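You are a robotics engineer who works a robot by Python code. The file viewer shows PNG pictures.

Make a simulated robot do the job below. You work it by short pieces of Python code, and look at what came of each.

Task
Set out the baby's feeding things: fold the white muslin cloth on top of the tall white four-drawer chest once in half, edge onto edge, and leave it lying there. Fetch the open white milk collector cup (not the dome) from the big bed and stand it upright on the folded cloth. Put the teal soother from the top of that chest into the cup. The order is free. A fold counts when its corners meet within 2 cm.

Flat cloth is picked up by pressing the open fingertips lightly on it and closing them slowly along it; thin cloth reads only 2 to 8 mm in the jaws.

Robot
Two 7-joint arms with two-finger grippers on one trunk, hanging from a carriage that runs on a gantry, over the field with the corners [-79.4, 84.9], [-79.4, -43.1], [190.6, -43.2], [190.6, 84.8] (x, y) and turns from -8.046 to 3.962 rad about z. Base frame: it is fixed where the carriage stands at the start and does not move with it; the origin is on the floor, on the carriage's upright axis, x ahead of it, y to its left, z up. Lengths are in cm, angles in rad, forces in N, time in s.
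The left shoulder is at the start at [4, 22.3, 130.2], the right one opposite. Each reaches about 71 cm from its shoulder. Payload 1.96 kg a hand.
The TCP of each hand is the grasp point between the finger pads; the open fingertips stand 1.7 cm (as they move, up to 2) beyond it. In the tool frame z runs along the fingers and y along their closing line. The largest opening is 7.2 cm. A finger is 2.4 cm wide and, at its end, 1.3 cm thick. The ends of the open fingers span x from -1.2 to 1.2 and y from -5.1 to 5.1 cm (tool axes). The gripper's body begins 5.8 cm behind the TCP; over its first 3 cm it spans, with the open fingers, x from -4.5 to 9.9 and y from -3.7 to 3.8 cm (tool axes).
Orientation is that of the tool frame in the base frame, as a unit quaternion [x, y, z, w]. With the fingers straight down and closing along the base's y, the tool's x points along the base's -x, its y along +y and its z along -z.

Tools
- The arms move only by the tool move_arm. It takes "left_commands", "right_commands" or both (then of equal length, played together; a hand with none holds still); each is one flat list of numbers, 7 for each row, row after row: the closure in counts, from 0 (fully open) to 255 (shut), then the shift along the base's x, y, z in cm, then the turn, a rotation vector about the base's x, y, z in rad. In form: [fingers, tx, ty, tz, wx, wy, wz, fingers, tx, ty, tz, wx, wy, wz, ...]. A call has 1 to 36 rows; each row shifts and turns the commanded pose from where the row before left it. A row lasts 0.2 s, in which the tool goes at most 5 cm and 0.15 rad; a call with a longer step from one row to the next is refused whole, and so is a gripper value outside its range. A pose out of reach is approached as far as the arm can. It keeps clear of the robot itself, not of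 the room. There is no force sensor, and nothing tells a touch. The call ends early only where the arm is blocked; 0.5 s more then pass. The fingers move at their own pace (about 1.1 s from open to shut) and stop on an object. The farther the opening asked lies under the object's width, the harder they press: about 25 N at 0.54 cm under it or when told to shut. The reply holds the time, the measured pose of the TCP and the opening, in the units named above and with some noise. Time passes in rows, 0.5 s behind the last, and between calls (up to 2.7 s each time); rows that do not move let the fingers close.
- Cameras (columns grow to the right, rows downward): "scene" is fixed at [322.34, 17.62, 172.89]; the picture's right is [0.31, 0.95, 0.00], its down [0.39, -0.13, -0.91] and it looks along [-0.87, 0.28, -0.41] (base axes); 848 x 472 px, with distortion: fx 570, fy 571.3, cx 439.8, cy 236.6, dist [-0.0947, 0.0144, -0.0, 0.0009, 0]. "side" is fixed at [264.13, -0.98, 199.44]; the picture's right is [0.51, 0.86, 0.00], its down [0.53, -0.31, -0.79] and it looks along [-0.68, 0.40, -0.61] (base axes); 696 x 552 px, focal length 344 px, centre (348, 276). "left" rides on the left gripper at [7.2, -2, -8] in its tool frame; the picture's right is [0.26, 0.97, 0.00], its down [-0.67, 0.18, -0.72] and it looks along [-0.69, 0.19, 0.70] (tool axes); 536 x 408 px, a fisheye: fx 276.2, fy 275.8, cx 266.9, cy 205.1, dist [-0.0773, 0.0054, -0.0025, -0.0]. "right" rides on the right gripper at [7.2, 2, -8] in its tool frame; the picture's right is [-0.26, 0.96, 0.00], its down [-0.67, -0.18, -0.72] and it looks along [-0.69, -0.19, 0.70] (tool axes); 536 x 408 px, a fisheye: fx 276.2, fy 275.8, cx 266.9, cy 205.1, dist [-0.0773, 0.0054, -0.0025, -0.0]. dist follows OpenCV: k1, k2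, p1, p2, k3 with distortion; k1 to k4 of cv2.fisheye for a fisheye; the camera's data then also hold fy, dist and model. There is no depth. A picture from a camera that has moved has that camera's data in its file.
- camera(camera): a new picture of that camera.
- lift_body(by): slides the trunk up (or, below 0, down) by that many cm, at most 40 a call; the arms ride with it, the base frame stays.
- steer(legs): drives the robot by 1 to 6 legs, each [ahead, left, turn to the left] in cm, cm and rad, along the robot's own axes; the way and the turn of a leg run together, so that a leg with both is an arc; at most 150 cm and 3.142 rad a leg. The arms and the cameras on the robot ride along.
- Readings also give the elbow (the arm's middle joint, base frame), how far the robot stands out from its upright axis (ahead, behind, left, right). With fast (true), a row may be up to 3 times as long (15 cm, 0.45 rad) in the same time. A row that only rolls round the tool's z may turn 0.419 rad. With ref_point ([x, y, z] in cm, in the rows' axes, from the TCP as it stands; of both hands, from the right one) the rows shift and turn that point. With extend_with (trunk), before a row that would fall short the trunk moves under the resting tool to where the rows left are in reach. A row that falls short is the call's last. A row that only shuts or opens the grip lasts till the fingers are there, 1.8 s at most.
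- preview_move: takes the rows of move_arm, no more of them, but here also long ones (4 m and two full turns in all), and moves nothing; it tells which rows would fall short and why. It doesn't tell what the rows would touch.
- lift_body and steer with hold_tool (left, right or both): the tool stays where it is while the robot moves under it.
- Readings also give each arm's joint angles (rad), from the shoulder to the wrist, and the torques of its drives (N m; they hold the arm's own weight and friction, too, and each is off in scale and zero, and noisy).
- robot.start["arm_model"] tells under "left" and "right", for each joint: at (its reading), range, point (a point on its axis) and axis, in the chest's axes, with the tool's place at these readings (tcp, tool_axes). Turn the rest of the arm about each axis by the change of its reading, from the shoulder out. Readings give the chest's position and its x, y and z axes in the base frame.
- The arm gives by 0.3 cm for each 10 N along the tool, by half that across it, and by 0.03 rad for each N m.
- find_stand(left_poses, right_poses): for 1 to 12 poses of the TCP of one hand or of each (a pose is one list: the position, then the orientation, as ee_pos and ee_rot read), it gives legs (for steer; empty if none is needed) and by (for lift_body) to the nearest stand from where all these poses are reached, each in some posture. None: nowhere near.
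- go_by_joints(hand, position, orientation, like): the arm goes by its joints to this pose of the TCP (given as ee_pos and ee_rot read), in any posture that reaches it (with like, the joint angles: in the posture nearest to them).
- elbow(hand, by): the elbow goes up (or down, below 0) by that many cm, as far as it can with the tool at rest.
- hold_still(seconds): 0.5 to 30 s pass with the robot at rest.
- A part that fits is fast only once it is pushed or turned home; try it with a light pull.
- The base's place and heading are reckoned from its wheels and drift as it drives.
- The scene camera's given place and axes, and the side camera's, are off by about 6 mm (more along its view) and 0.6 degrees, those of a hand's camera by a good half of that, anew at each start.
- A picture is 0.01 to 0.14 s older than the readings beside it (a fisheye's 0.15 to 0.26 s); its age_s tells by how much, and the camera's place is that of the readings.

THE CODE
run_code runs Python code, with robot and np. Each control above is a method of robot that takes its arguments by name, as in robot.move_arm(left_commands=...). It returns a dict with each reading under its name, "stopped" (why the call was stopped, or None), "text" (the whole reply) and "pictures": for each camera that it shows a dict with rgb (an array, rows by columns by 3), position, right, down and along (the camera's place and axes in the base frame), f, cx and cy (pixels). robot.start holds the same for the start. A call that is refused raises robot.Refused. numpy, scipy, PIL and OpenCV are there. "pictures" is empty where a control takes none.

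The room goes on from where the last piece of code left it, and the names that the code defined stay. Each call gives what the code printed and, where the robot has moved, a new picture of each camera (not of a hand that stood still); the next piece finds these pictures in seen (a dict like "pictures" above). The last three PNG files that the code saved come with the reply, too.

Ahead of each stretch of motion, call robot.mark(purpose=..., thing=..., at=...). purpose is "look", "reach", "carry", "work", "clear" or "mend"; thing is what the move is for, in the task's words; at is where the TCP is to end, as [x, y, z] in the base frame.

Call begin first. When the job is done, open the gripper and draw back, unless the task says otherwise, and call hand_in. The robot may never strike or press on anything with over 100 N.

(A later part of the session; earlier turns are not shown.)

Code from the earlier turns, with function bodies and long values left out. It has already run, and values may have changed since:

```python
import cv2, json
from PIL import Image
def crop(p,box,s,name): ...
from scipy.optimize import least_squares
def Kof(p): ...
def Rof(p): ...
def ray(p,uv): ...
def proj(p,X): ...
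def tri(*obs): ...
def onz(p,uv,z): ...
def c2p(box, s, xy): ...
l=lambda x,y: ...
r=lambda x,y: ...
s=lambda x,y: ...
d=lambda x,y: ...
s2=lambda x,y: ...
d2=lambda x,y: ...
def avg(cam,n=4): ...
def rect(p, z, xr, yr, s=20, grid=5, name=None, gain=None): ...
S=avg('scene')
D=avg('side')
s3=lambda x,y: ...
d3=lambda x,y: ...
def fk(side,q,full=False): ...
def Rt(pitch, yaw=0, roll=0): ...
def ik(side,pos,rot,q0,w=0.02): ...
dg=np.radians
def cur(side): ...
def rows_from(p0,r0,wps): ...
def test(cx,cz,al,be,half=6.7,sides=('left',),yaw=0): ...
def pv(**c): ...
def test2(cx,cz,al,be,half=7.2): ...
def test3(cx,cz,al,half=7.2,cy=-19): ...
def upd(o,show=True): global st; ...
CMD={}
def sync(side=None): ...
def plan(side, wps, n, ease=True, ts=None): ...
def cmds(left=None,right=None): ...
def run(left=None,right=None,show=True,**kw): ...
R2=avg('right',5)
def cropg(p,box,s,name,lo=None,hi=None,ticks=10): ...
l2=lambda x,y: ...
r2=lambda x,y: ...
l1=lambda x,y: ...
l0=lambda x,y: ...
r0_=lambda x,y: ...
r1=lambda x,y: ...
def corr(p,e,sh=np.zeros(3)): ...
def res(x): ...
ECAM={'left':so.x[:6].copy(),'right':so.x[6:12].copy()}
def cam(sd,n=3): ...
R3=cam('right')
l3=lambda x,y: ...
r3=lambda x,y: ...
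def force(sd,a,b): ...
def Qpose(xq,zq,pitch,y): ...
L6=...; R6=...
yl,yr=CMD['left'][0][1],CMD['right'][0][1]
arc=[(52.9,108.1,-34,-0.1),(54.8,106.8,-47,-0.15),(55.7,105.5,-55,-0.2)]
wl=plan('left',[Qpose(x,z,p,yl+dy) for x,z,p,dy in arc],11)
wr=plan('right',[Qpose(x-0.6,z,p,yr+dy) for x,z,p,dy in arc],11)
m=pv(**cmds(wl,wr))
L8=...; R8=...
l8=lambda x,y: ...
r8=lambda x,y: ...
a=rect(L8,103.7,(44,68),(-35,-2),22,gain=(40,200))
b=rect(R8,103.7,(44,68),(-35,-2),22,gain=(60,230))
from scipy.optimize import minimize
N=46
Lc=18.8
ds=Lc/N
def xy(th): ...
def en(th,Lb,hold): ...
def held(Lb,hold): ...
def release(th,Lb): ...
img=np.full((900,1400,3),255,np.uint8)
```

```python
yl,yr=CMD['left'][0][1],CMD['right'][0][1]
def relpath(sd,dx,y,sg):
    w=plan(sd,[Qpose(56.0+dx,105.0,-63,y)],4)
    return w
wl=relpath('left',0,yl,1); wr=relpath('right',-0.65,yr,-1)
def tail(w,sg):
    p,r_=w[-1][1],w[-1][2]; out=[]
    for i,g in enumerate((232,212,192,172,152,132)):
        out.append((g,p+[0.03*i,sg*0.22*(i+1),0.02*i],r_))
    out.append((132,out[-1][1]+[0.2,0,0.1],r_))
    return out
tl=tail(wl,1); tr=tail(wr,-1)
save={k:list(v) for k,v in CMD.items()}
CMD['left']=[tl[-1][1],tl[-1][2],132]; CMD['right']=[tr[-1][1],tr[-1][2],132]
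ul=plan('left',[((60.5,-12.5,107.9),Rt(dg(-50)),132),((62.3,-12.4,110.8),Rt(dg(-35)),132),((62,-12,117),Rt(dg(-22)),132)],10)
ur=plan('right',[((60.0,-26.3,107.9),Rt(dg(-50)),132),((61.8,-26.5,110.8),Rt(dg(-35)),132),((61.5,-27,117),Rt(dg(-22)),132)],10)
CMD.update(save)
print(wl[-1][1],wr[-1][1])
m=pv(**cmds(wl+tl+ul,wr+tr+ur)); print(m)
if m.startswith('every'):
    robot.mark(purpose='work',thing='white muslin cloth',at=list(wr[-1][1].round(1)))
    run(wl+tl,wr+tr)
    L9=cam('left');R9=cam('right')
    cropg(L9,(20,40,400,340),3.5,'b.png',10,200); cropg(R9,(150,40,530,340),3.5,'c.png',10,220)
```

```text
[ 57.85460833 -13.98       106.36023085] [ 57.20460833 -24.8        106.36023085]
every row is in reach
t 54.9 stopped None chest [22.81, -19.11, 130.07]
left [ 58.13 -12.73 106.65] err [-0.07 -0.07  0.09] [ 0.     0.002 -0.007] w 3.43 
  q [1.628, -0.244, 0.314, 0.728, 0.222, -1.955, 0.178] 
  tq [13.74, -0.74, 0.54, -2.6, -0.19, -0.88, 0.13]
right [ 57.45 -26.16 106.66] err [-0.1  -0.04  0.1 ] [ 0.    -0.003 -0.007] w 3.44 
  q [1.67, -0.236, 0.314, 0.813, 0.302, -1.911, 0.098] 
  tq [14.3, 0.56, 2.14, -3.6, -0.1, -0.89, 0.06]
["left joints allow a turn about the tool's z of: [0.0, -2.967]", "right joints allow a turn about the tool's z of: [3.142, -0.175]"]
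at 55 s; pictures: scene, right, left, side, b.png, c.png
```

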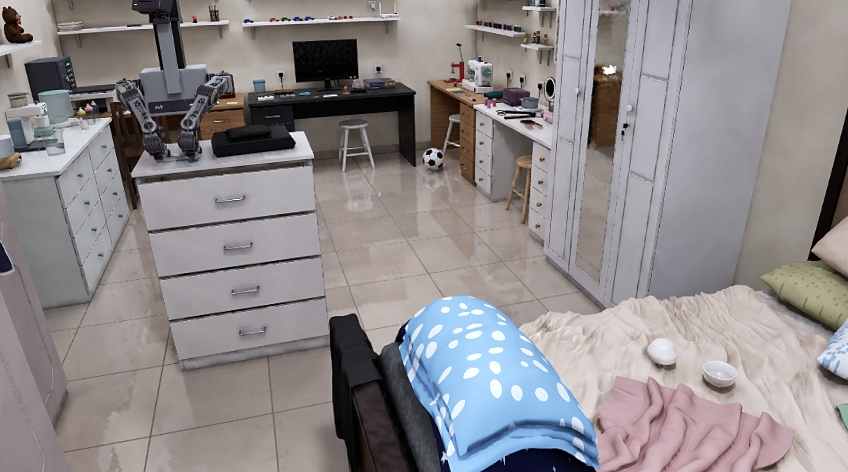

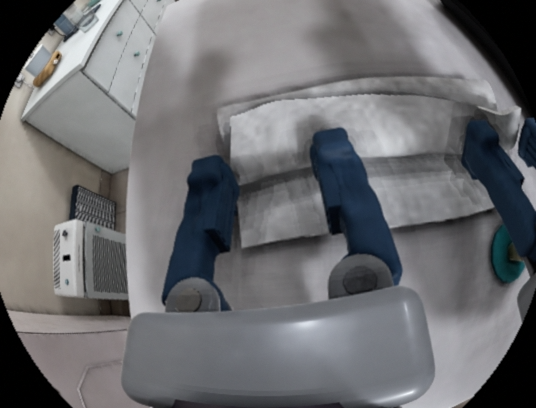

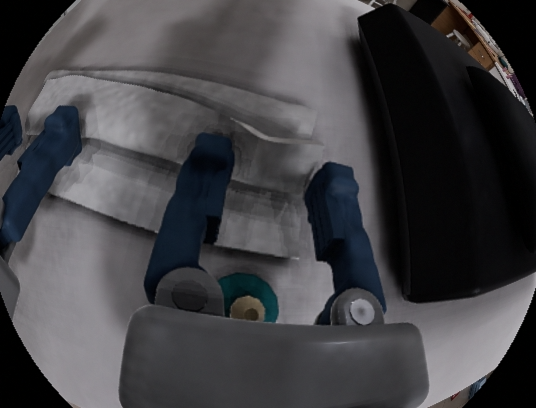

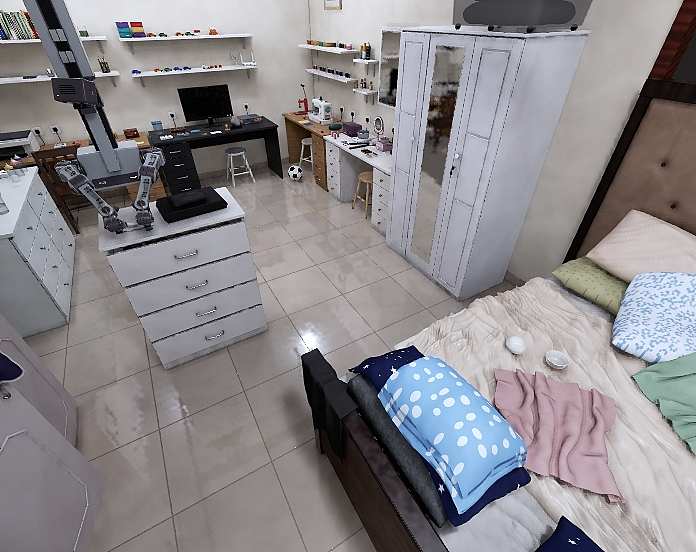

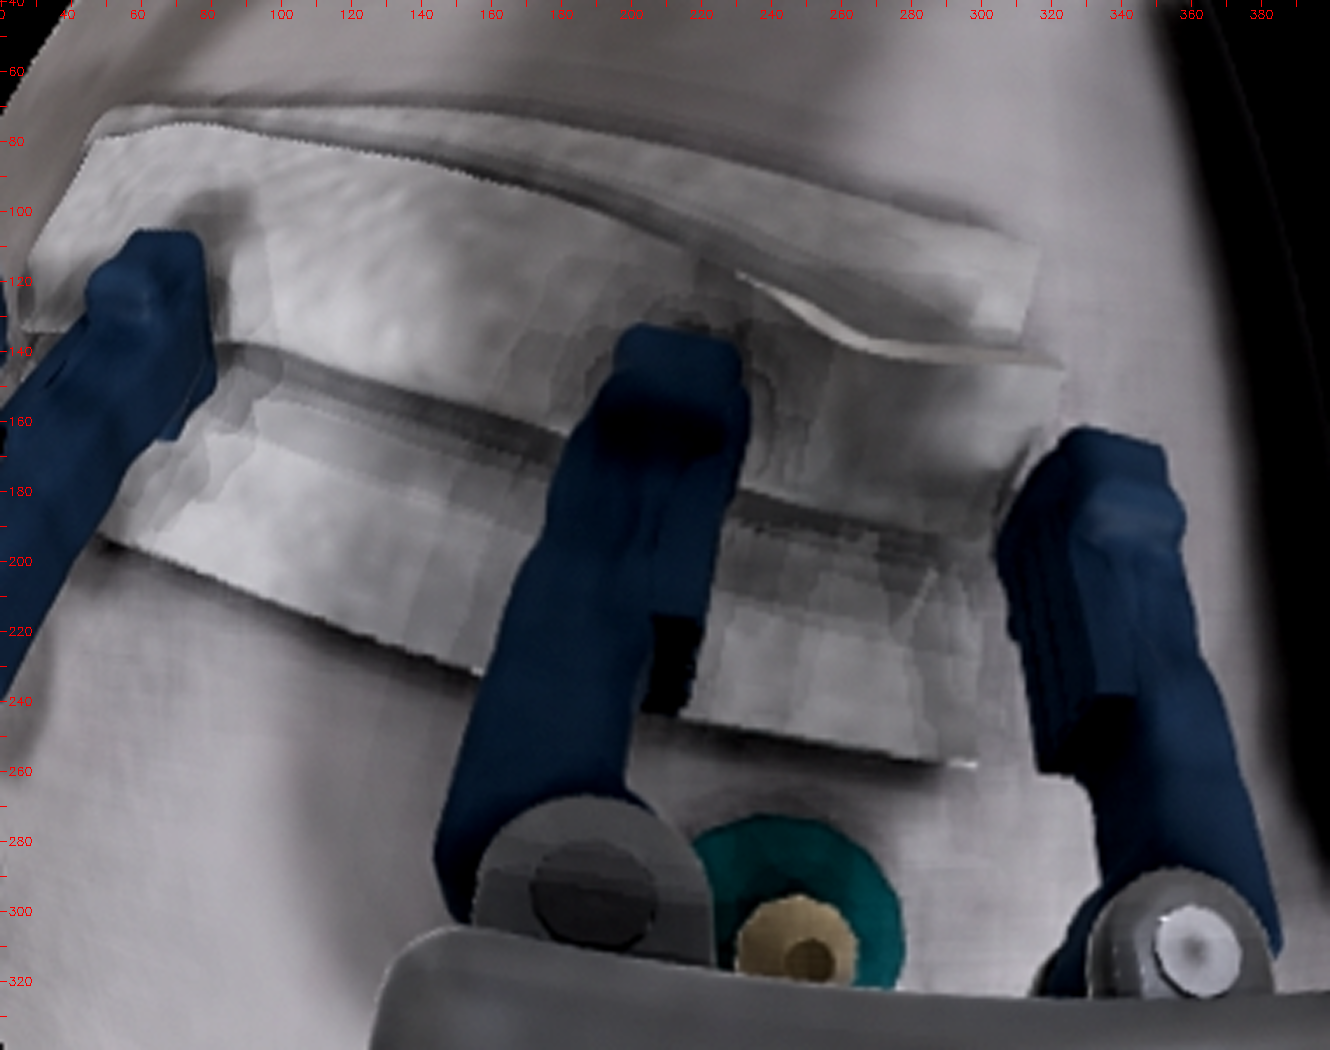

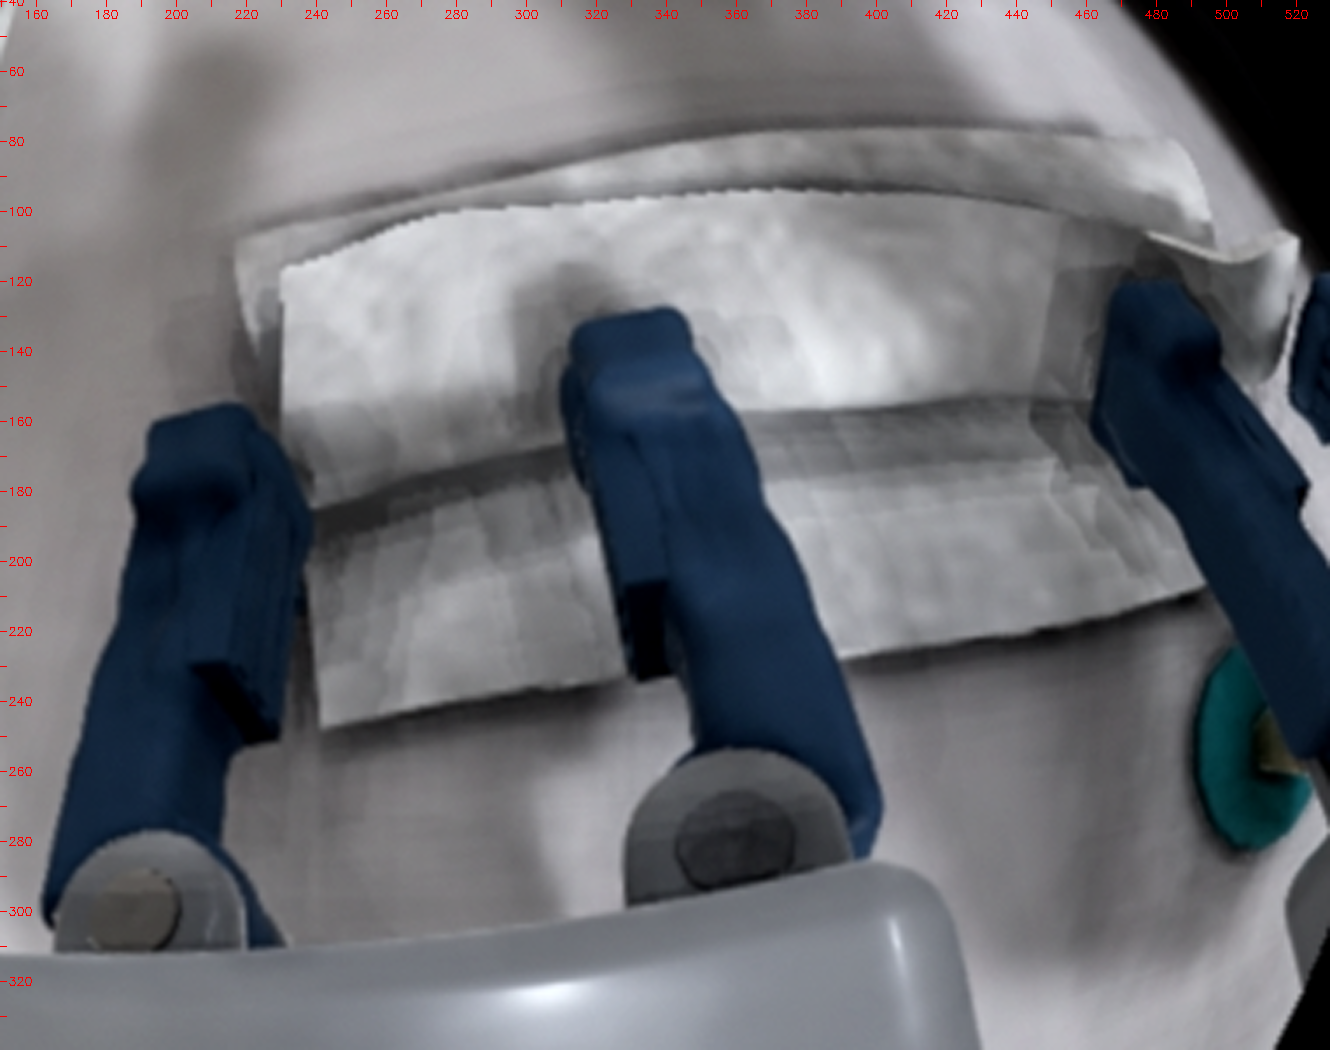

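```python
L10=cam('left');R10=cam('right')
print(np.abs(L10['rgb'].astype(float)-L9['rgb']).mean(),np.abs(R10['rgb'].astype(float)-R9['rgb']).mean())
cropg(L10,(20,40,400,340),3.5,'b.png',10,200); cropg(R10,(150,40,530,340),3.5,'c.png',10,220)
print('corner R',tri((L9,l8(95,138)),(R9,r8(282,268))))
print('corner L',tri((L9,l8(1063,364)),(R9,r8(1297,238))))
# edge curves by epipolar matching
eL=np.array([l8(*p) for p in [(95,138),(190,122),(300,138),(430,160),(560,196),(680,243),(780,293),(860,342),(960,355),(1063,364)]])
eR=np.array([r8(*p) for p in [(282,268),(360,240),(450,210),(600,200),(780,188),(950,196),(1060,212),(1150,238),(1230,258),(1297,238)]])
def curve3(pa,ea,pb,eb):
    t=np.linspace(0,len(eb)-1,400); B=np.c_[np.interp(t,range(len(eb)),eb[:,0]),np.interp(t,range(len(eb)),eb[:,1])]
    return B
print('bulge',onz(L9,[l8(230,343),l8(560,435),l8(760,490),l8(950,540)],104.6).round(1).tolist(),onz(R9,[r8(320,507),r8(560,445),r8(800,410),r8(1050,397)],104.6).round(1).tolist())
for z in (106.5,107,107.5): print(z,onz(L9,eL,z)[:,:2].round(1).tolist(),'\n  ',onz(R9,eR,z)[:,:2].round(1).tolist())
print('fold',onz(L9,[l8(1035,240),l8(800,172),l8(500,113),l8(130,107)],103.75).round(2).tolist(),onz(R9,[r8(1175,138),r8(850,128),r8(500,180),r8(237,240)],103.75).round(2).tolist())
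print('far',onz(L9,[l8(975,765),l8(110,540)],103.5).round(2).tolist(),onz(R9,[r8(323,728),r8(1190,592)],103.5).round(2).tolist())
S9=avg('scene',3);D9=avg('side',3)
Image.fromarray(np.hstack([cropg(S9,(140,110,220,180),9,None),cropg(D9,(95,180,175,250),9,None)])).save('a.png')
```

```text
0.4732388913276753 5.576204455662862
corner R (array([ 52.71, -27.52, 105.9 ]), [[-0.3, 1.4], [-0.4, -1.8]])
corner L (array([ 55.34, -10.42, 106.99]), [[-0.4, 1.3], [-0.1, -1.1]])
bulge [[55.9, -22.6, 104.6], [56.6, -16.7, 104.6], [56.9, -13.8, 104.6], [57.0, -11.0, 104.6]] [[56.2, -27.6, 104.6], [56.0, -24.2, 104.6], [56.2, -20.7, 104.6], [56.6, -16.5, 104.6]]
106.5 [[53.1, -26.9], [52.9, -24.5], [53.2, -21.9], [53.5, -19.5], [53.9, -17.3], [54.4, -15.5], [54.9, -14.1], [55.4, -13.0], [55.2, -11.7], [54.9, -10.2]] 
   [[53.3, -27.3], [53.2, -26.2], [53.0, -24.9], [53.4, -22.9], [53.7, -20.4], [54.1, -17.8], [54.5, -15.9], [55.1, -14.3], [55.5, -12.4], [55.1, -9.8]]
107 [[53.5, -26.3], [53.3, -24.0], [53.6, -21.6], [53.9, -19.2], [54.3, -17.2], [54.7, -15.5], [55.2, -14.1], [55.7, -13.1], [55.5, -11.8], [55.3, -10.4]] 
   [[53.7, -27.2], [53.6, -26.1], [53.5, -24.8], [53.8, -22.9], [54.1, -20.5], [54.5, -18.1], [54.9, -16.3], [55.4, -14.7], [55.8, -13.0], [55.4, -10.5]]
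107.5 [[54.0, -25.7], [53.7, -23.6], [54.1, -21.2], [54.3, -19.0], [54.7, -17.1], [55.1, -15.5], [55.6, -14.2], [56.0, -13.2], [55.9, -12.0], [55.6, -10.6]] 
   [[54.1, -27.0], [54.0, -26.0], [53.9, -24.8], [54.2, -23.0], [54.4, -20.7], [54.8, -18.4], [55.2, -16.7], [55.7, -15.2], [56.1, -13.5], [55.7, -11.2]]
fold [[50.48, -9.56, 103.75], [50.26, -14.03, 103.75], [49.93, -19.82, 103.75], [49.87, -29.54, 103.75]] [[50.75, -8.77, 103.75], [50.35, -17.45, 103.75], [50.35, -24.13, 103.75], [50.17, -29.01, 103.75]]
far [[60.01, -9.99, 103.5], [59.13, -24.48, 103.5]] [[59.12, -28.28, 103.5], [59.9, -13.99, 103.5]]
at 55 s; pictures: b.png, c.png, a.png
```

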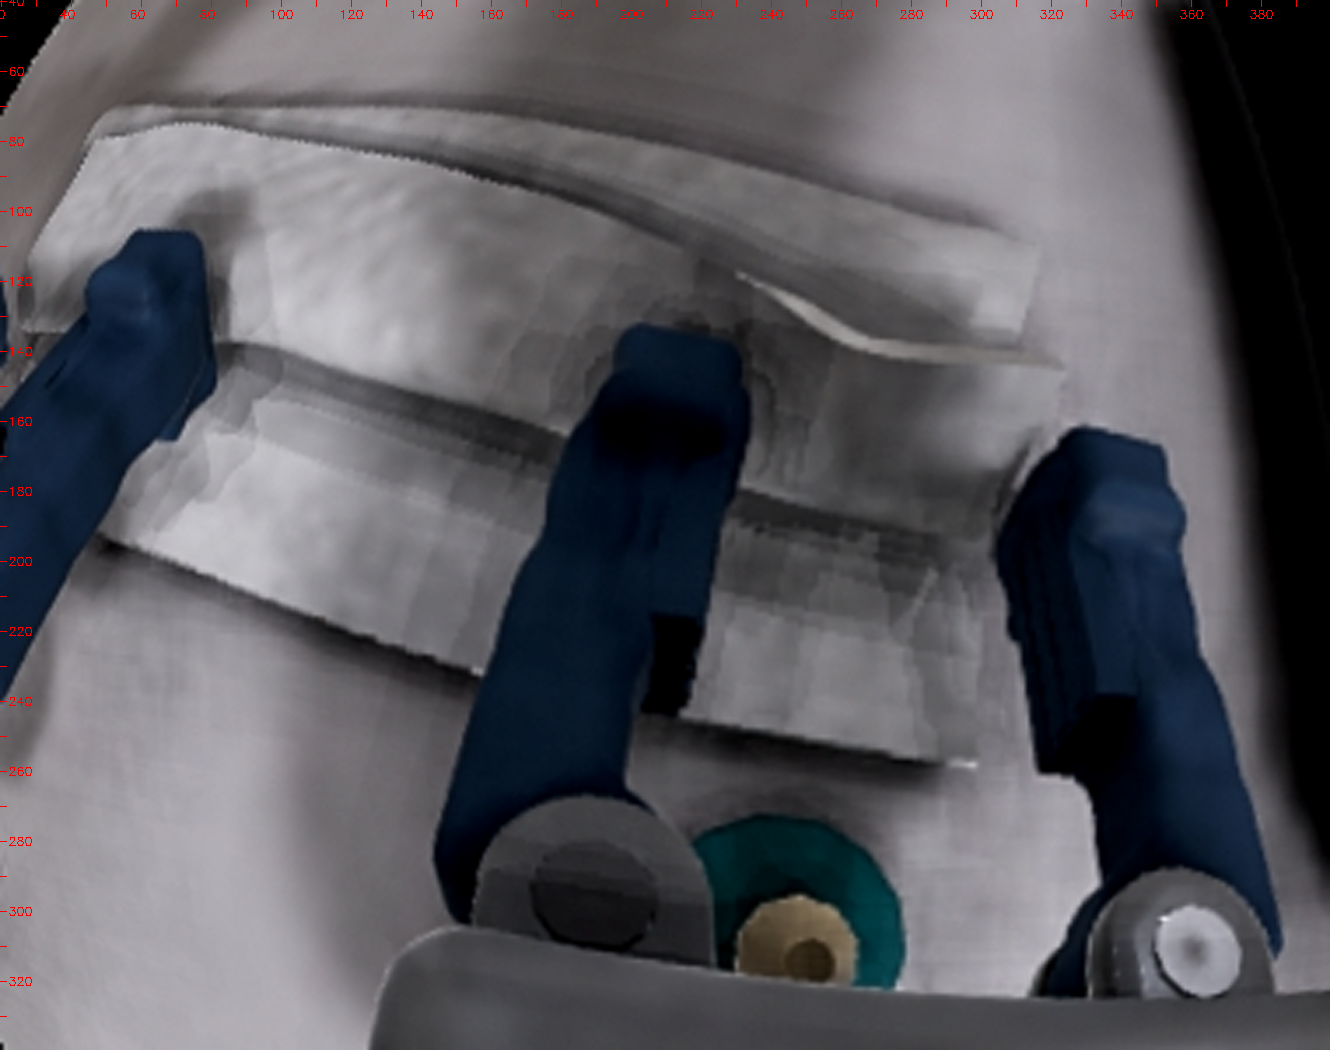

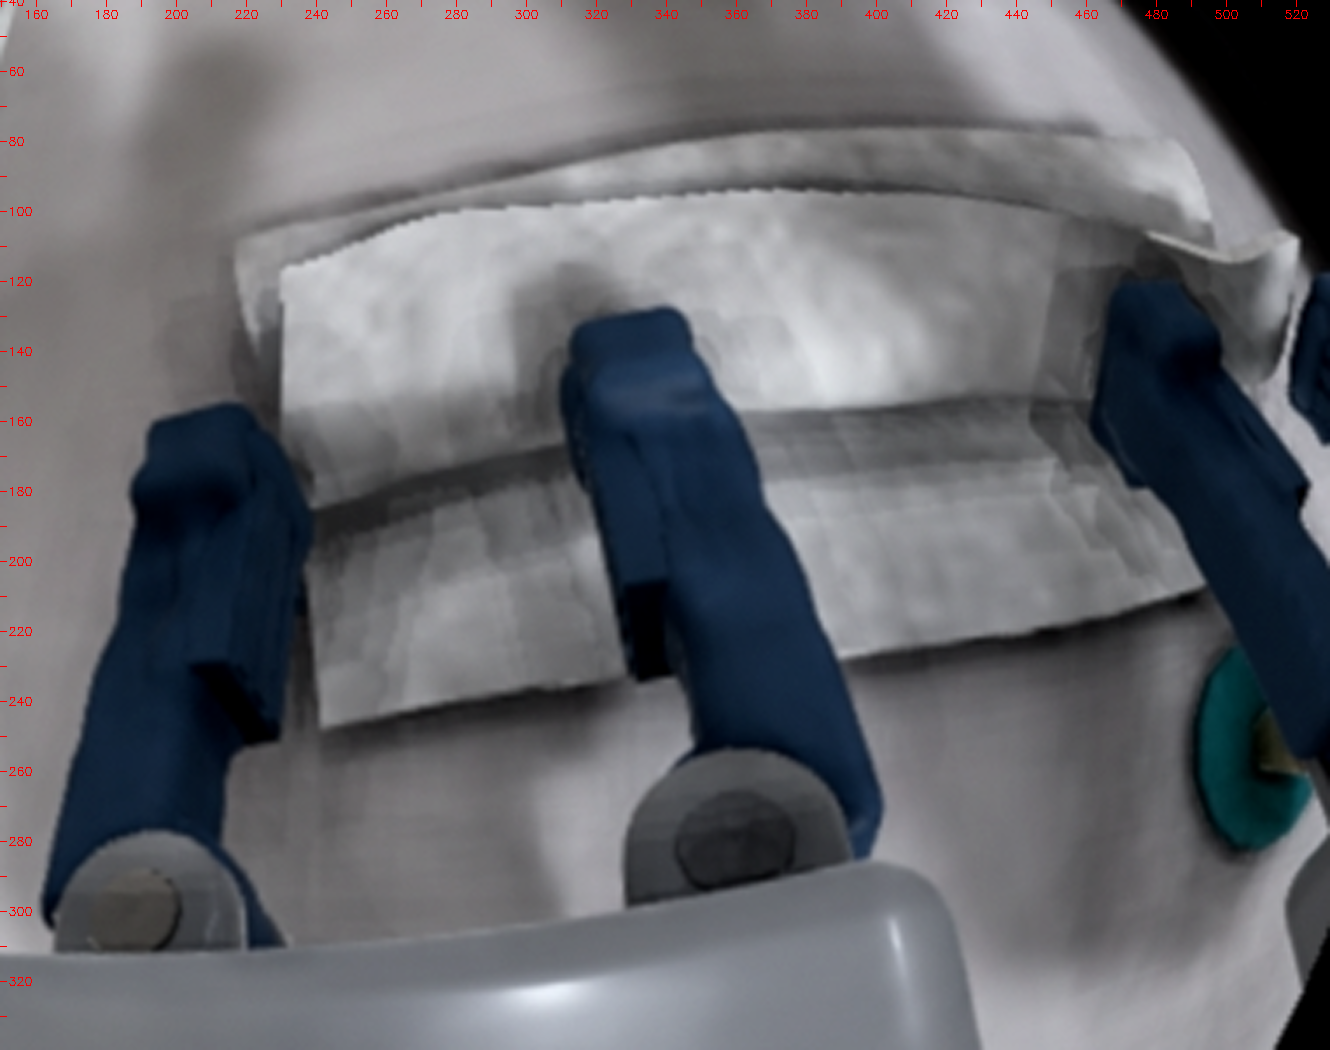

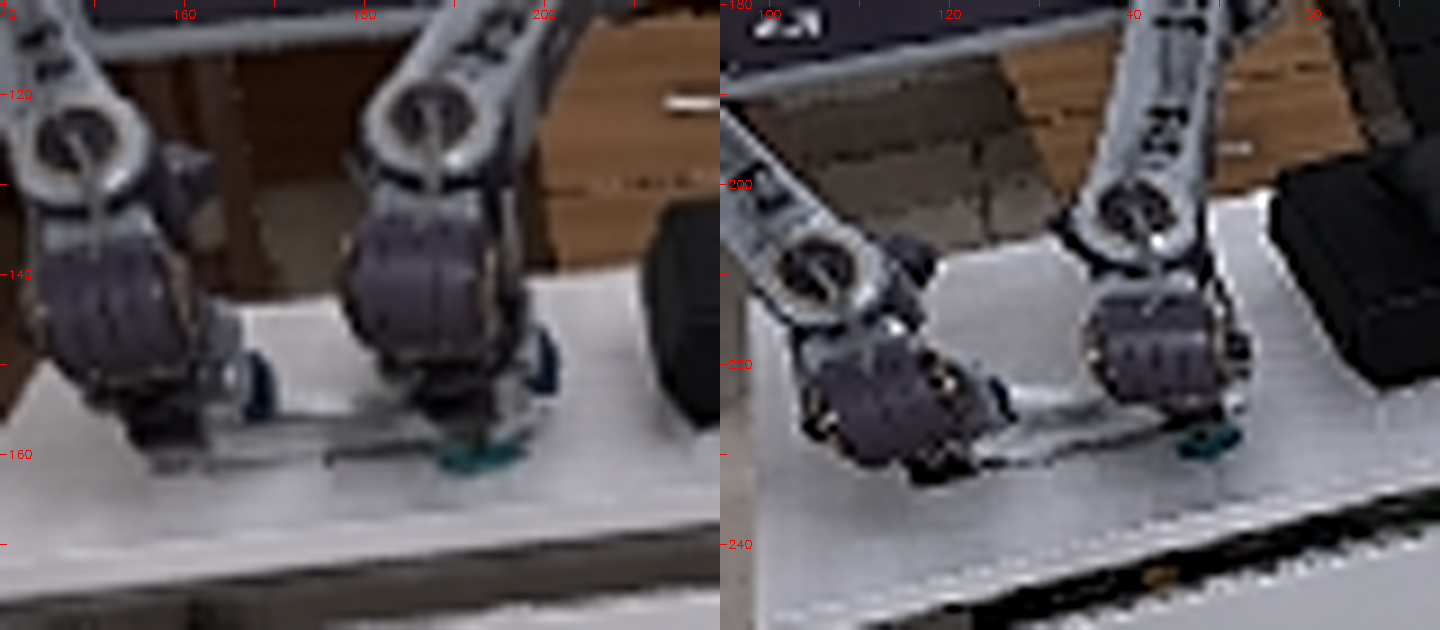

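```python
ul=plan('left',[((60.5,-12.6,107.9),Rt(dg(-50)),132),((62.0,-12.5,110.6),Rt(dg(-37)),132)],8)
ur=plan('right',[((60.0,-26.2,107.7),Rt(dg(-50)),132),((61.5,-26.3,110.4),Rt(dg(-37)),132)],8)
m=pv(**cmds(ul,ur)); print(m)
if m.startswith('every'):
    robot.mark(purpose='clear',thing='white muslin cloth',at=[61.5,-26.3,110.4])
    run(ul,ur)
    L10=cam('left');R10=cam('right')
    cropg(L10,(20,20,400,320),3.5,'b.png',10,200); cropg(R10,(150,20,530,320),3.5,'c.png',10,220)
    S9=avg('scene',3);D9=avg('side',3)
    Image.fromarray(np.hstack([cropg(S9,(140,110,220,180),9,None),cropg(D9,(95,180,175,250),9,None)])).save('a.png')
```

```text
every row is in reach
t 57.0 stopped None chest [22.81, -19.1, 130.07]
left [ 61.93 -12.44 110.61] err [-0.07  0.06  0.01] [-0.001  0.002 -0.004] w 3.43 
  q [2.0, -0.204, 0.375, 1.073, 0.286, -1.536, 0.136] 
  tq [14.0, 1.83, 0.74, -2.69, -0.18, -0.54, 0.14]
right [ 61.51 -26.25 110.45] err [0.01 0.05 0.05] [ 0.001  0.002 -0.009] w 3.44 
  q [2.012, -0.188, 0.401, 1.117, 0.386, -1.504, 0.061] 
  tq [14.49, 1.84, 1.93, -4.14, 0.0, -0.69, 0.07]
["left joints allow a turn about the tool's z of: [4.538, -3.665]", "right joints allow a turn about the tool's z of: [3.665, -4.712]"]
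at 57 s; pictures: scene, right, left, side, b.png, c.png, a.png
```

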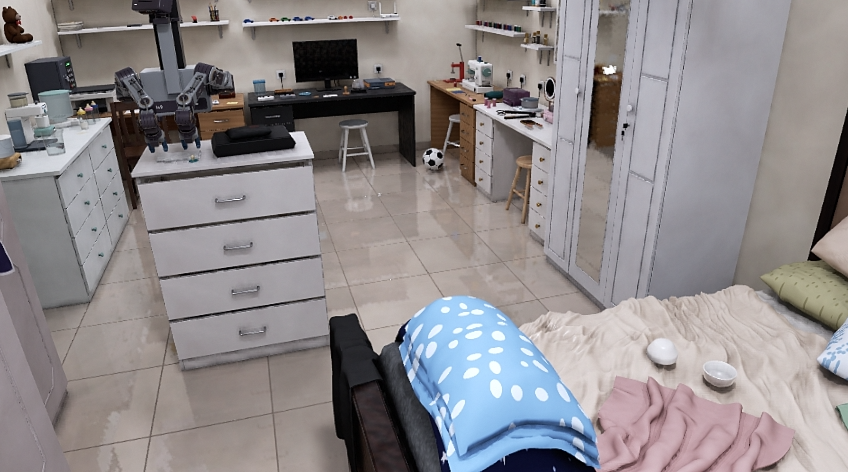

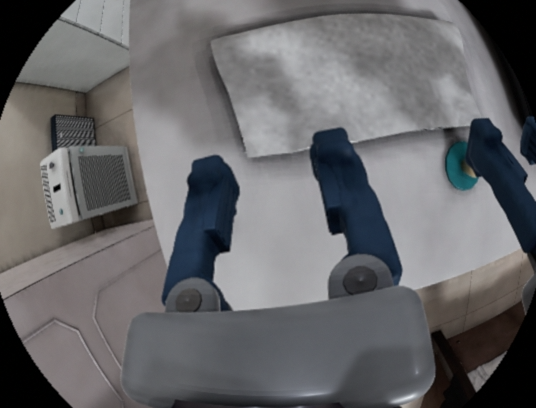

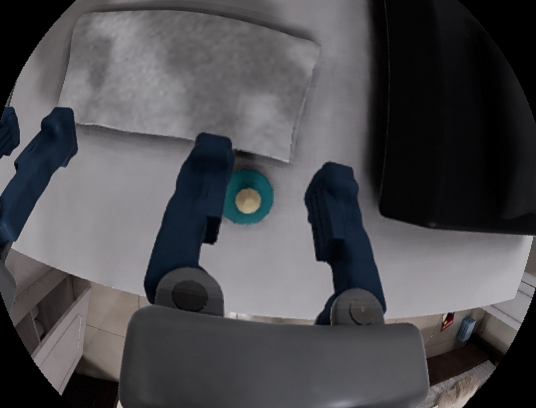

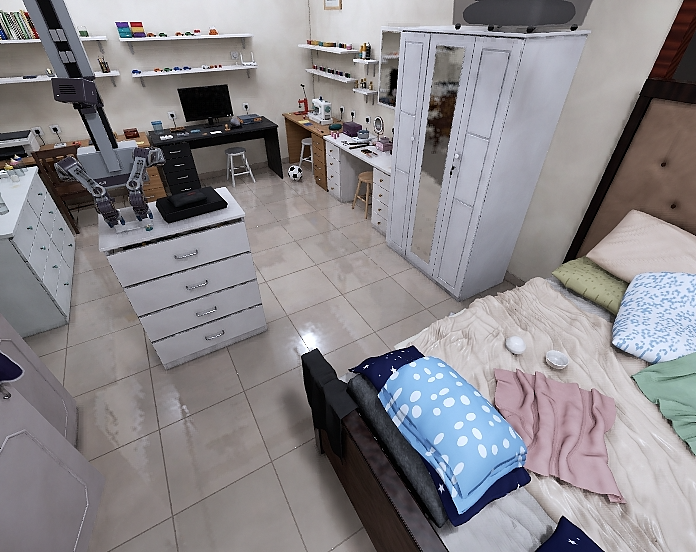

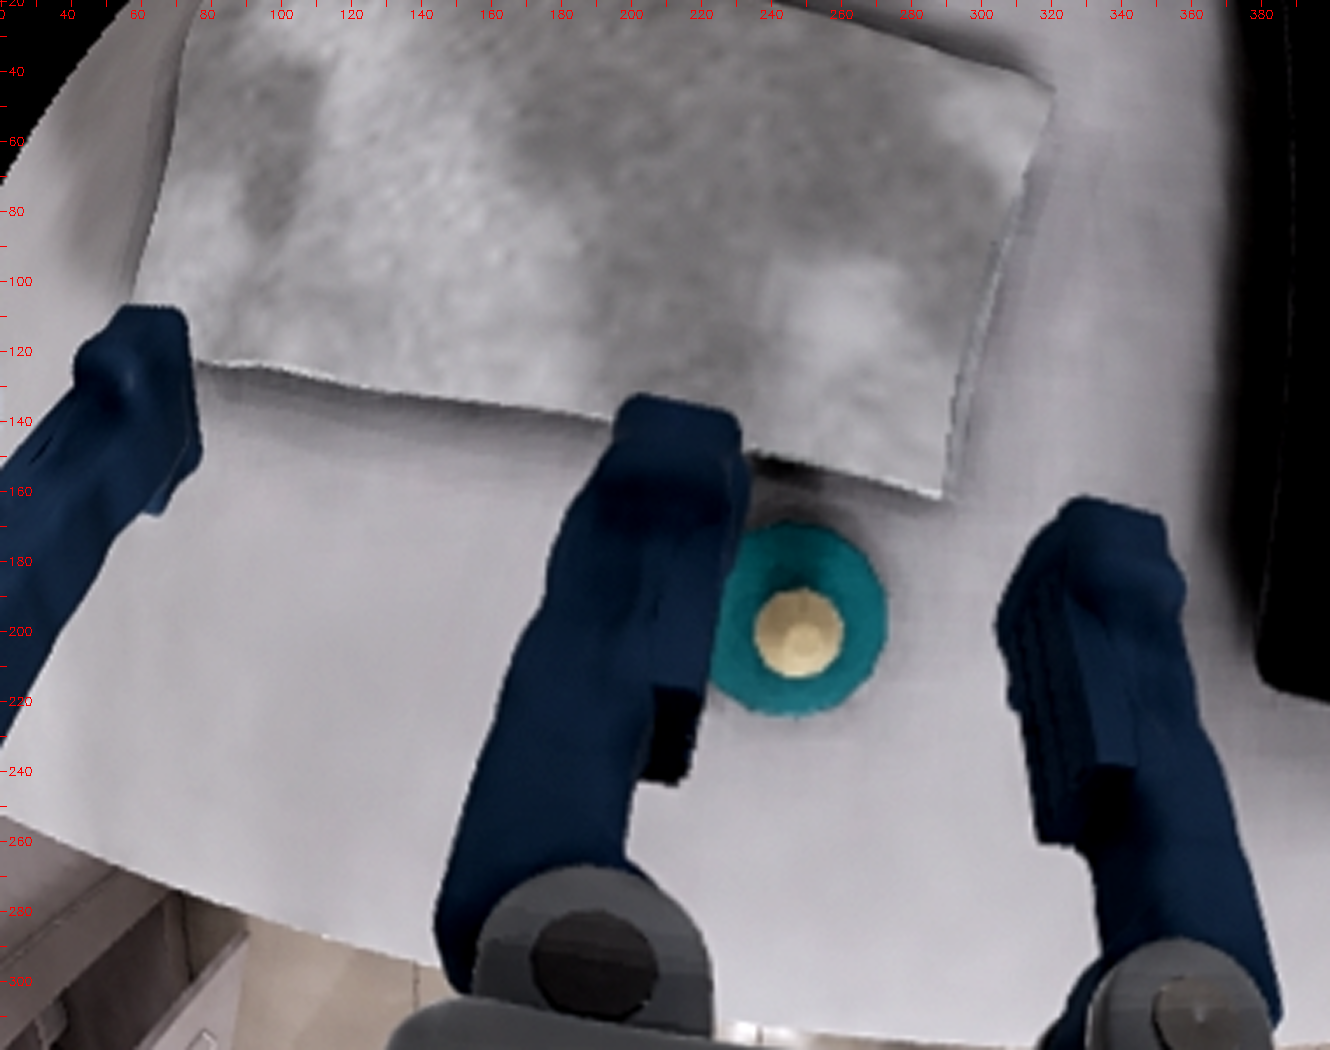

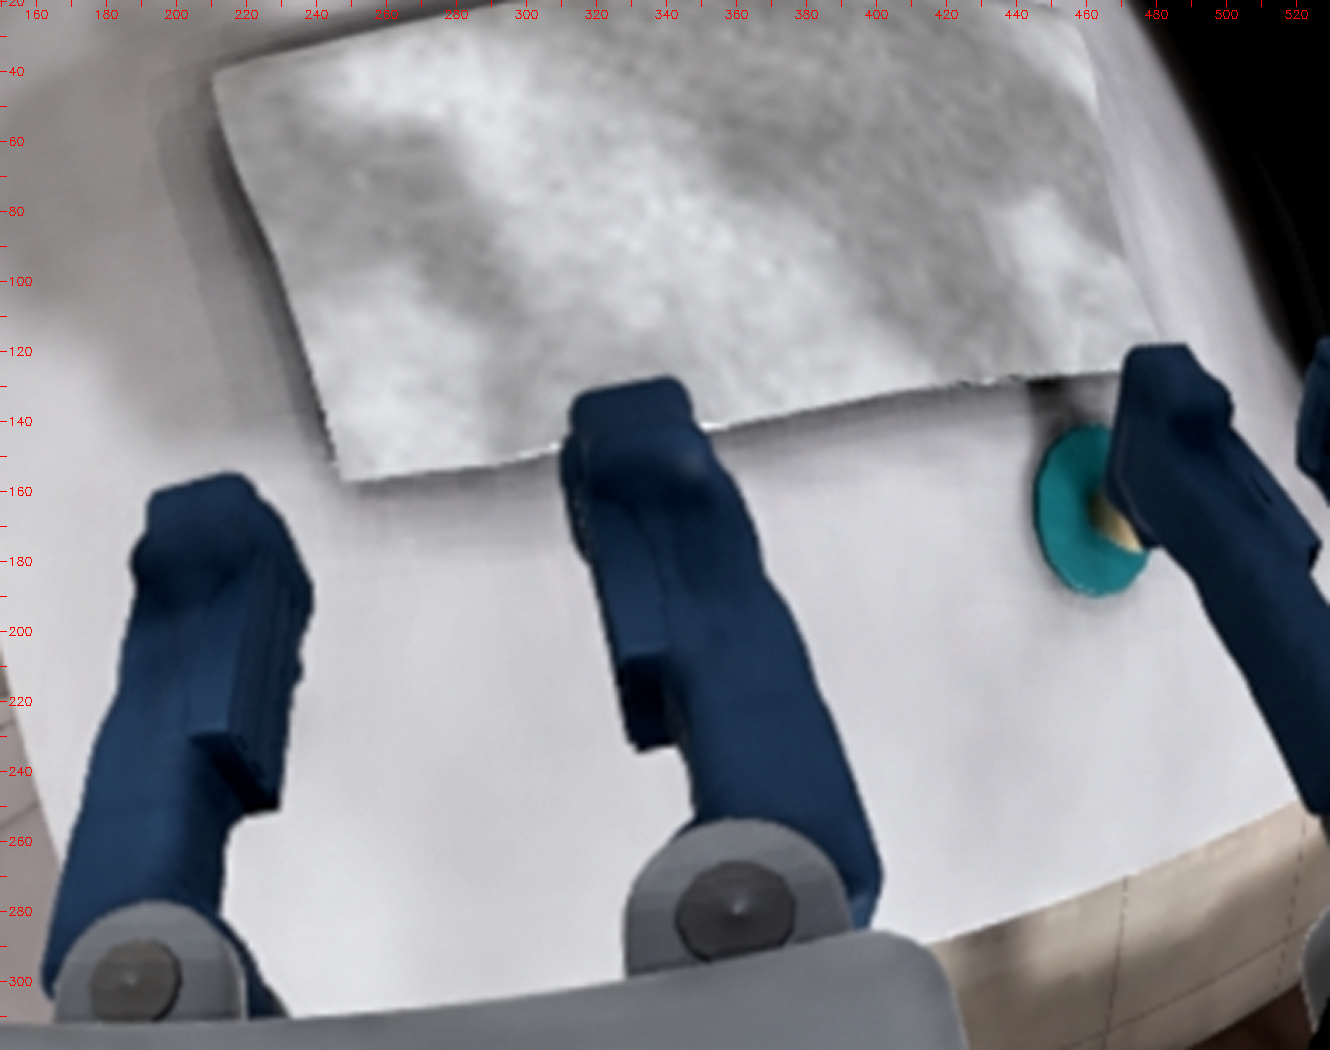

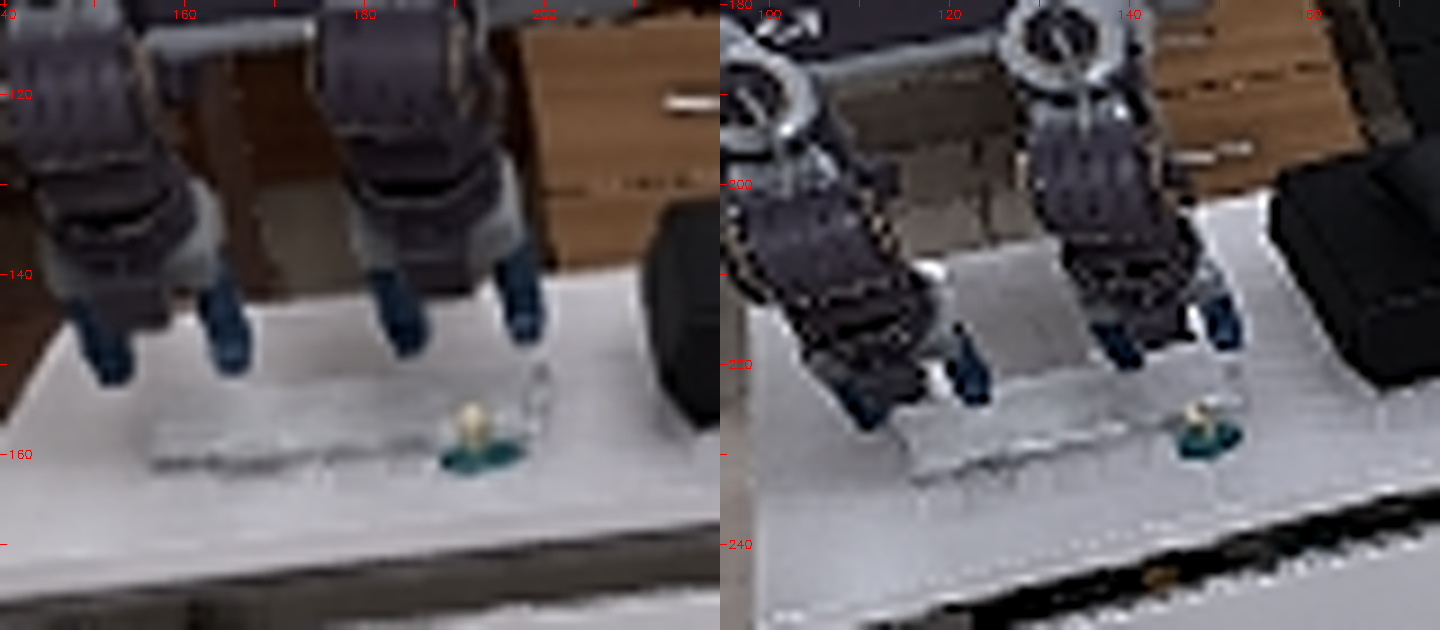

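```python
l10=lambda x,y:c2p((20,20),3.5,(x,y)); r10=lambda x,y:c2p((150,20),3.5,(x,y))
print('top corner L',onz(L10,l10(942,498),103.9).round(2),'top corner R',onz(R10,r10(342,481),103.9).round(2))
print('fold ends',onz(L10,l10(1055,85),103.9).round(2),onz(R10,r10(213,75),103.9).round(2))
print('soother tip',tri((L10,l10(805,642)),(L6,c2p((20,60),4,(870,974))),(R6,c2p((200,70),4,(958,810))),(L9,l8(808,962))))
for z in (103.4,103.7,104.0):
    pts=onz(L10,[l10(795,520),l10(887,610),l10(795,716),l10(712,680),l10(740,535),l10(860,685)],z); c=least_squares(lambda v:np.hypot(pts[:,0]-v[0],pts[:,1]-v[1])-v[2],[62.7,-12.5,2]).x
    pts=onz(R10,[r10(1095,424),r10(1034,505),r10(1095,596),r10(1055,445),r10(1055,572),r10(1140,570)],z); c2=least_squares(lambda v:np.hypot(pts[:,0]-v[0],pts[:,1]-v[1])-v[2],[62.7,-12.5,2]).x
    print(z,c.round(2),c2.round(2))
a=rect(L10,103.8,(46,68),(-33,-5),26,gain=(40,200)); b=rect(R10,103.8,(46,68),(-33,-5),26,gain=(60,230))
Image.fromarray(np.hstack([a,b])).save('a.png')
Image.fromarray(np.hstack([cropg(R3,(390,195,435,240),14,None),cropg(R2,(385,160,430,205),14,None)])).save('b.png')
Sb=avg('scene',6);Db=avg('side',6)
Image.fromarray(np.hstack([cropg(Sb,(690,345,750,400),12,None,80,255),cropg(Db,(535,340,579,380),16.5,None,80,255)[:660]])).save('c.png')
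```

```text
top corner L [ 60.24 -10.23 103.9 ] top corner R [ 59.72 -27.99 103.9 ]
fold ends [ 51.03  -9.58 103.9 ] [ 50.65 -28.81 103.9 ]
soother tip (array([ 63.05, -12.53, 105.59]), [[-1.7, -1.5], [0.9, -1.4], [0.9, 1.0], [-0.5, 2.2]])
103.4 [ 63.05 -12.5    1.86] [ 63.03 -12.67   1.8 ]
103.7 [ 63.02 -12.53   1.83] [ 62.99 -12.87   1.77]
104.0 [ 62.98 -12.56   1.8 ] [ 62.95 -13.06   1.74]
at 57 s; pictures: a.png, b.png, c.png
```

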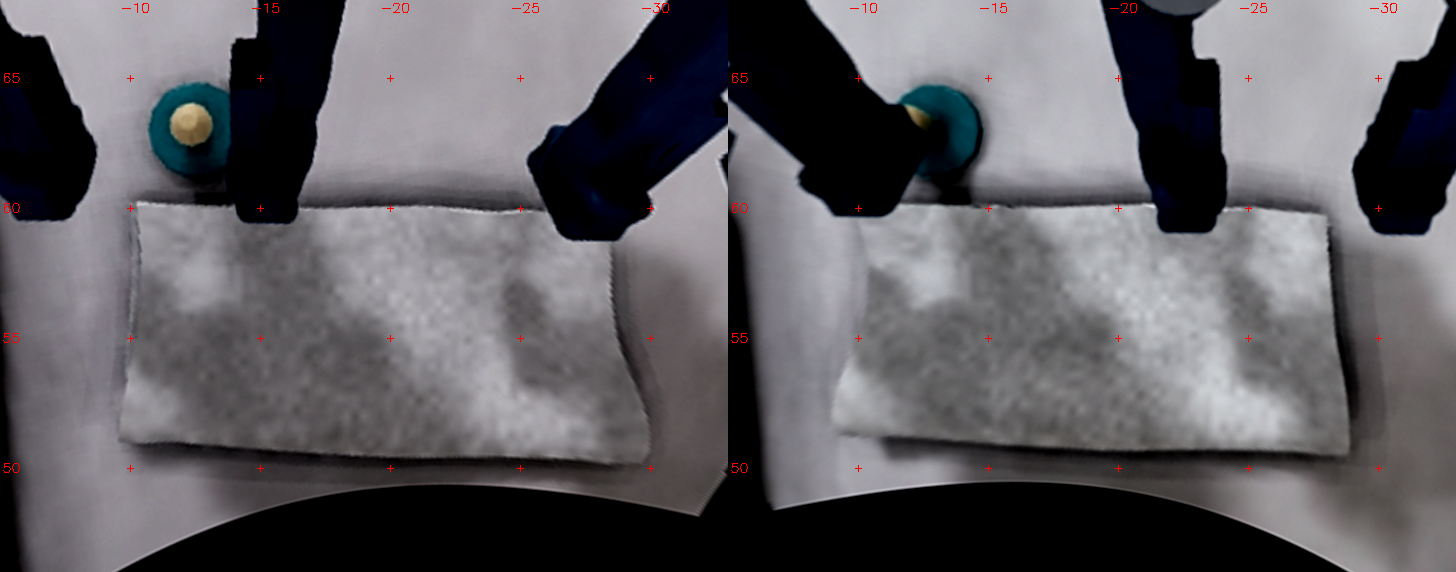

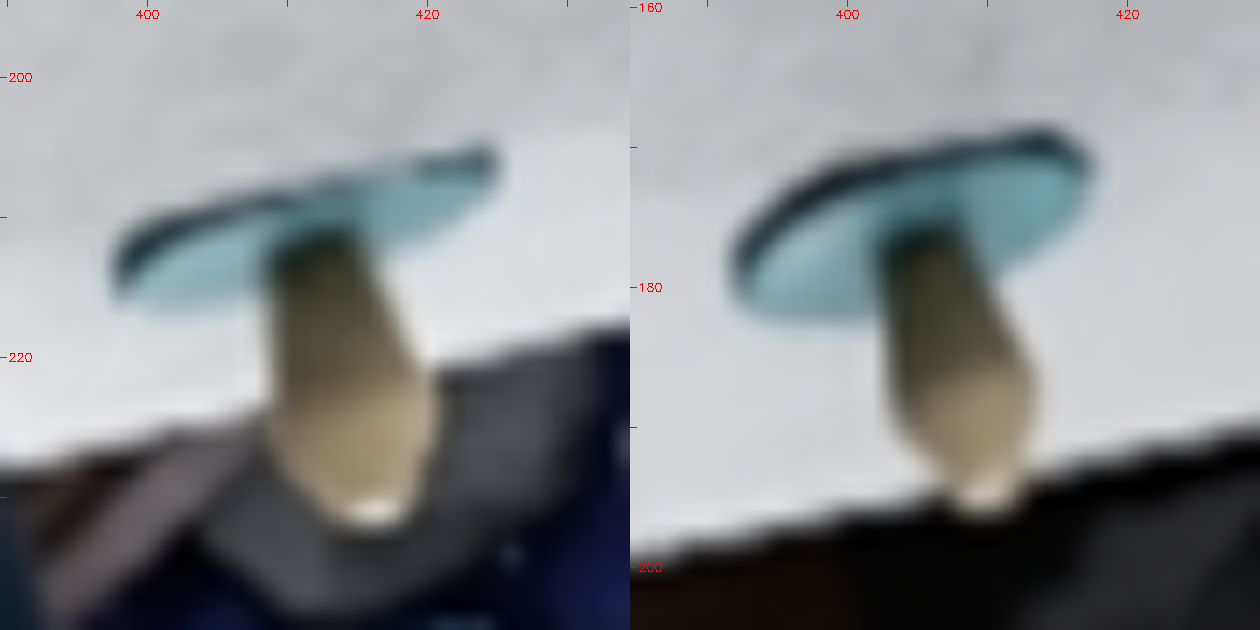

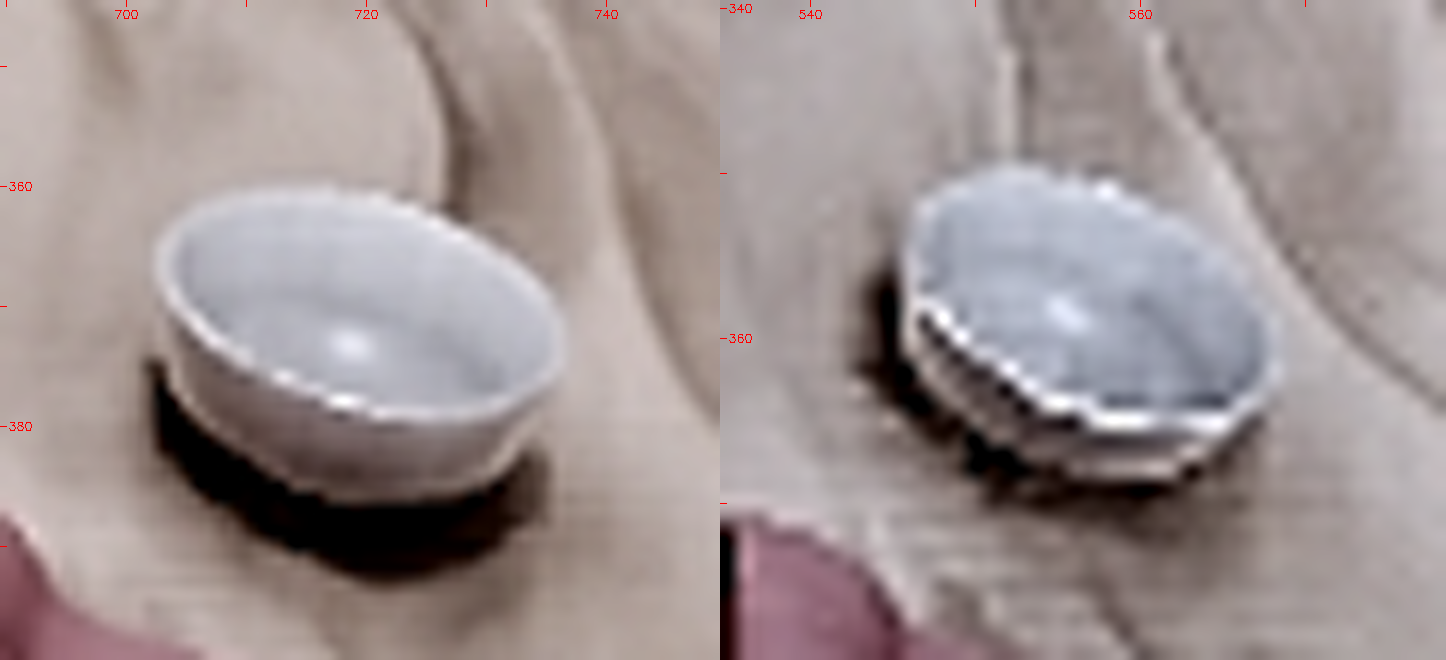

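```python
sb=lambda x,y:c2p((690,345),12,(x,y)); db=lambda x,y:c2p((535,340),16.5,(x-720,y))
rimS=np.array([sb(*p) for p in [(155,262),(185,213),(300,186),(420,205),(520,270),(566,345),(535,392),(440,420),(340,405),(230,355),(170,305)]])
rimD=np.array([db(*p) for p in [(900,255),(935,195),(1010,165),(1110,185),(1220,255),(1280,350),(1240,415),(1150,432),(1060,410),(975,358),(920,305)]])
known=[((71.56,-37.2,103.1),s(68,380)[1],d(100,523)[1]),((62.9,-12.85,103.4),s(440,304)[1],d(450,379)[1]),((59.4,-28.6,103.3),s(222,313)[1],d(224,407)[1])]
shared=[(s(1163,268)[1],d(1120,268)[1]),(s(1103,128)[1],d(985,85)[1]),(s2(205,466)[1],d2(266,490)[1]),(s2(422,514)[1],d2(458,515)[1]),(s2(848,655)[1],d2(877,635)[1])]
Xs=np.array([tri((S,a),(D,b))[0] for a,b in shared])
def res(x):
    A=corr(S,x[:6]);B=corr(D,x[6:12]);X=x[12:].reshape(-1,3);o=[]
    for P,a,b in known: o+=list((proj(A,P)-a)/0.6)+list((proj(B,P)-b)/0.6)
    for P,(a,b) in zip(X,shared): o+=list((proj(A,P)-a)/0.5)+list((proj(B,P)-b)/0.5)
    o+=[(X[0,2]-103.1)/0.2,(X[1,2]-103.1)/0.2,(X[0,0]-71.56)/0.5]
    for e in (x[:6],x[6:12]): o+=list(e[:3]/[0.5,0.5,1.0])+list(e[3:]/dg(0.45))
    return np.array(o)
so=least_squares(res,np.r_[np.zeros(12),Xs.ravel()]); print(so.cost,so.x[:12].round(4),so.x[12:].reshape(-1,3).round(1))
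print(np.sqrt(np.diag(np.linalg.inv(so.jac.T@so.jac)))[12:].reshape(-1,3).round(1))
ECAM['scene']=so.x[:6].copy();ECAM['side']=so.x[6:12].copy()
Sc=corr(Sb,ECAM['scene']);Dc=corr(Db,ECAM['side'])
def fitcirc(obs,x0,tilt=True):
    def f(v):
        n=np.array([v[4],v[5],1]);n/=np.linalg.norm(n);o=[]
        for p,uv in obs:
            dd=ray(p,uv); t=((v[:3]-p['position'])@n)/(dd@n); X=p['position']+dd*t[:,None]
            o+=list(np.linalg.norm(X-v[:3],axis=1)-v[3])
        return np.r_[o,(0.3 if tilt else 100)*v[4:6]]
    so=least_squares(f,x0); return so.x.round(2),np.abs(so.fun).max().round(2)
print(fitcirc([(Sc,rimS),(Dc,rimD)],[225,133,73,4.5,0,0]))
print('dome',tri((Sc,s2(296,290)[1]),(Dc,d2(258,250)[1])))
print('bed post',tri((Sc,(343,318)),(Dc,(311,353))))
for z in (70,80,90): print(z,'pillow',onz(Sc,[(405,345),(460,297),(597,445),(460,455)],z)[:,:2].round(0).tolist(),onz(Dc,[(380,392),(425,358),(527,455),(455,513)],z)[:,:2].round(0).tolist())
print('bed edge',onz(Dc,[(400,345),(470,300),(540,278)],68).round(0).tolist())
Image.fromarray(np.hstack([rect(Sc,70,(150,280),(10,190),4,20),rect(Dc,70,(150,280),(10,190),4,20)])).save('a.png')
```

```text
3.1337921688021066 [-0.1312 -0.1016  0.1717  0.0041 -0.0035  0.0044 -0.0315 -0.0523 -0.31
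 -0.0011 -0.0063 -0.0006] [[ 71.4  39.1 103.1]
 [ 26.   39.1 103.1]
 [218.8 112.2  72.2]
 [223.8 119.   71.7]
 [237.2 128.2  72.5]]
[[0.5 0.3 0.2]
 [1.2 0.3 0.2]
 [1.1 1.3 1.3]
 [1.1 1.5 1.4]
 [1.1 1.7 1.5]]
(array([ 2.2454e+02,  1.3215e+02,  7.3510e+01,  4.6100e+00, -2.0000e-02,
       -1.0000e-02]), np.float64(0.26))
dome (array([208.82, 124.55,  71.2 ]), [[0.1, -0.1], [-0.1, 0.1]])
bed post (array([167.63,  35.21,  76.53]), [[0.6, -0.4], [-0.3, 0.3]])
70 pillow [[179.0, 52.0], [157.0, 78.0], [235.0, 86.0], [227.0, 53.0]] [[197.0, 54.0], [192.0, 82.0], [246.0, 85.0], [246.0, 49.0]]
80 pillow [[193.0, 49.0], [173.0, 72.0], [243.0, 79.0], [236.0, 49.0]] [[202.0, 50.0], [198.0, 76.0], [247.0, 79.0], [247.0, 45.0]]
90 pillow [[207.0, 45.0], [189.0, 66.0], [252.0, 72.0], [246.0, 46.0]] [[207.0, 45.0], [203.0, 69.0], [249.0, 72.0], [249.0, 42.0]]
bed edge [[179.0, 78.0, 68.0], [172.0, 133.0, 68.0], [179.0, 186.0, 68.0]]
at 57 s; pictures: a.png
```

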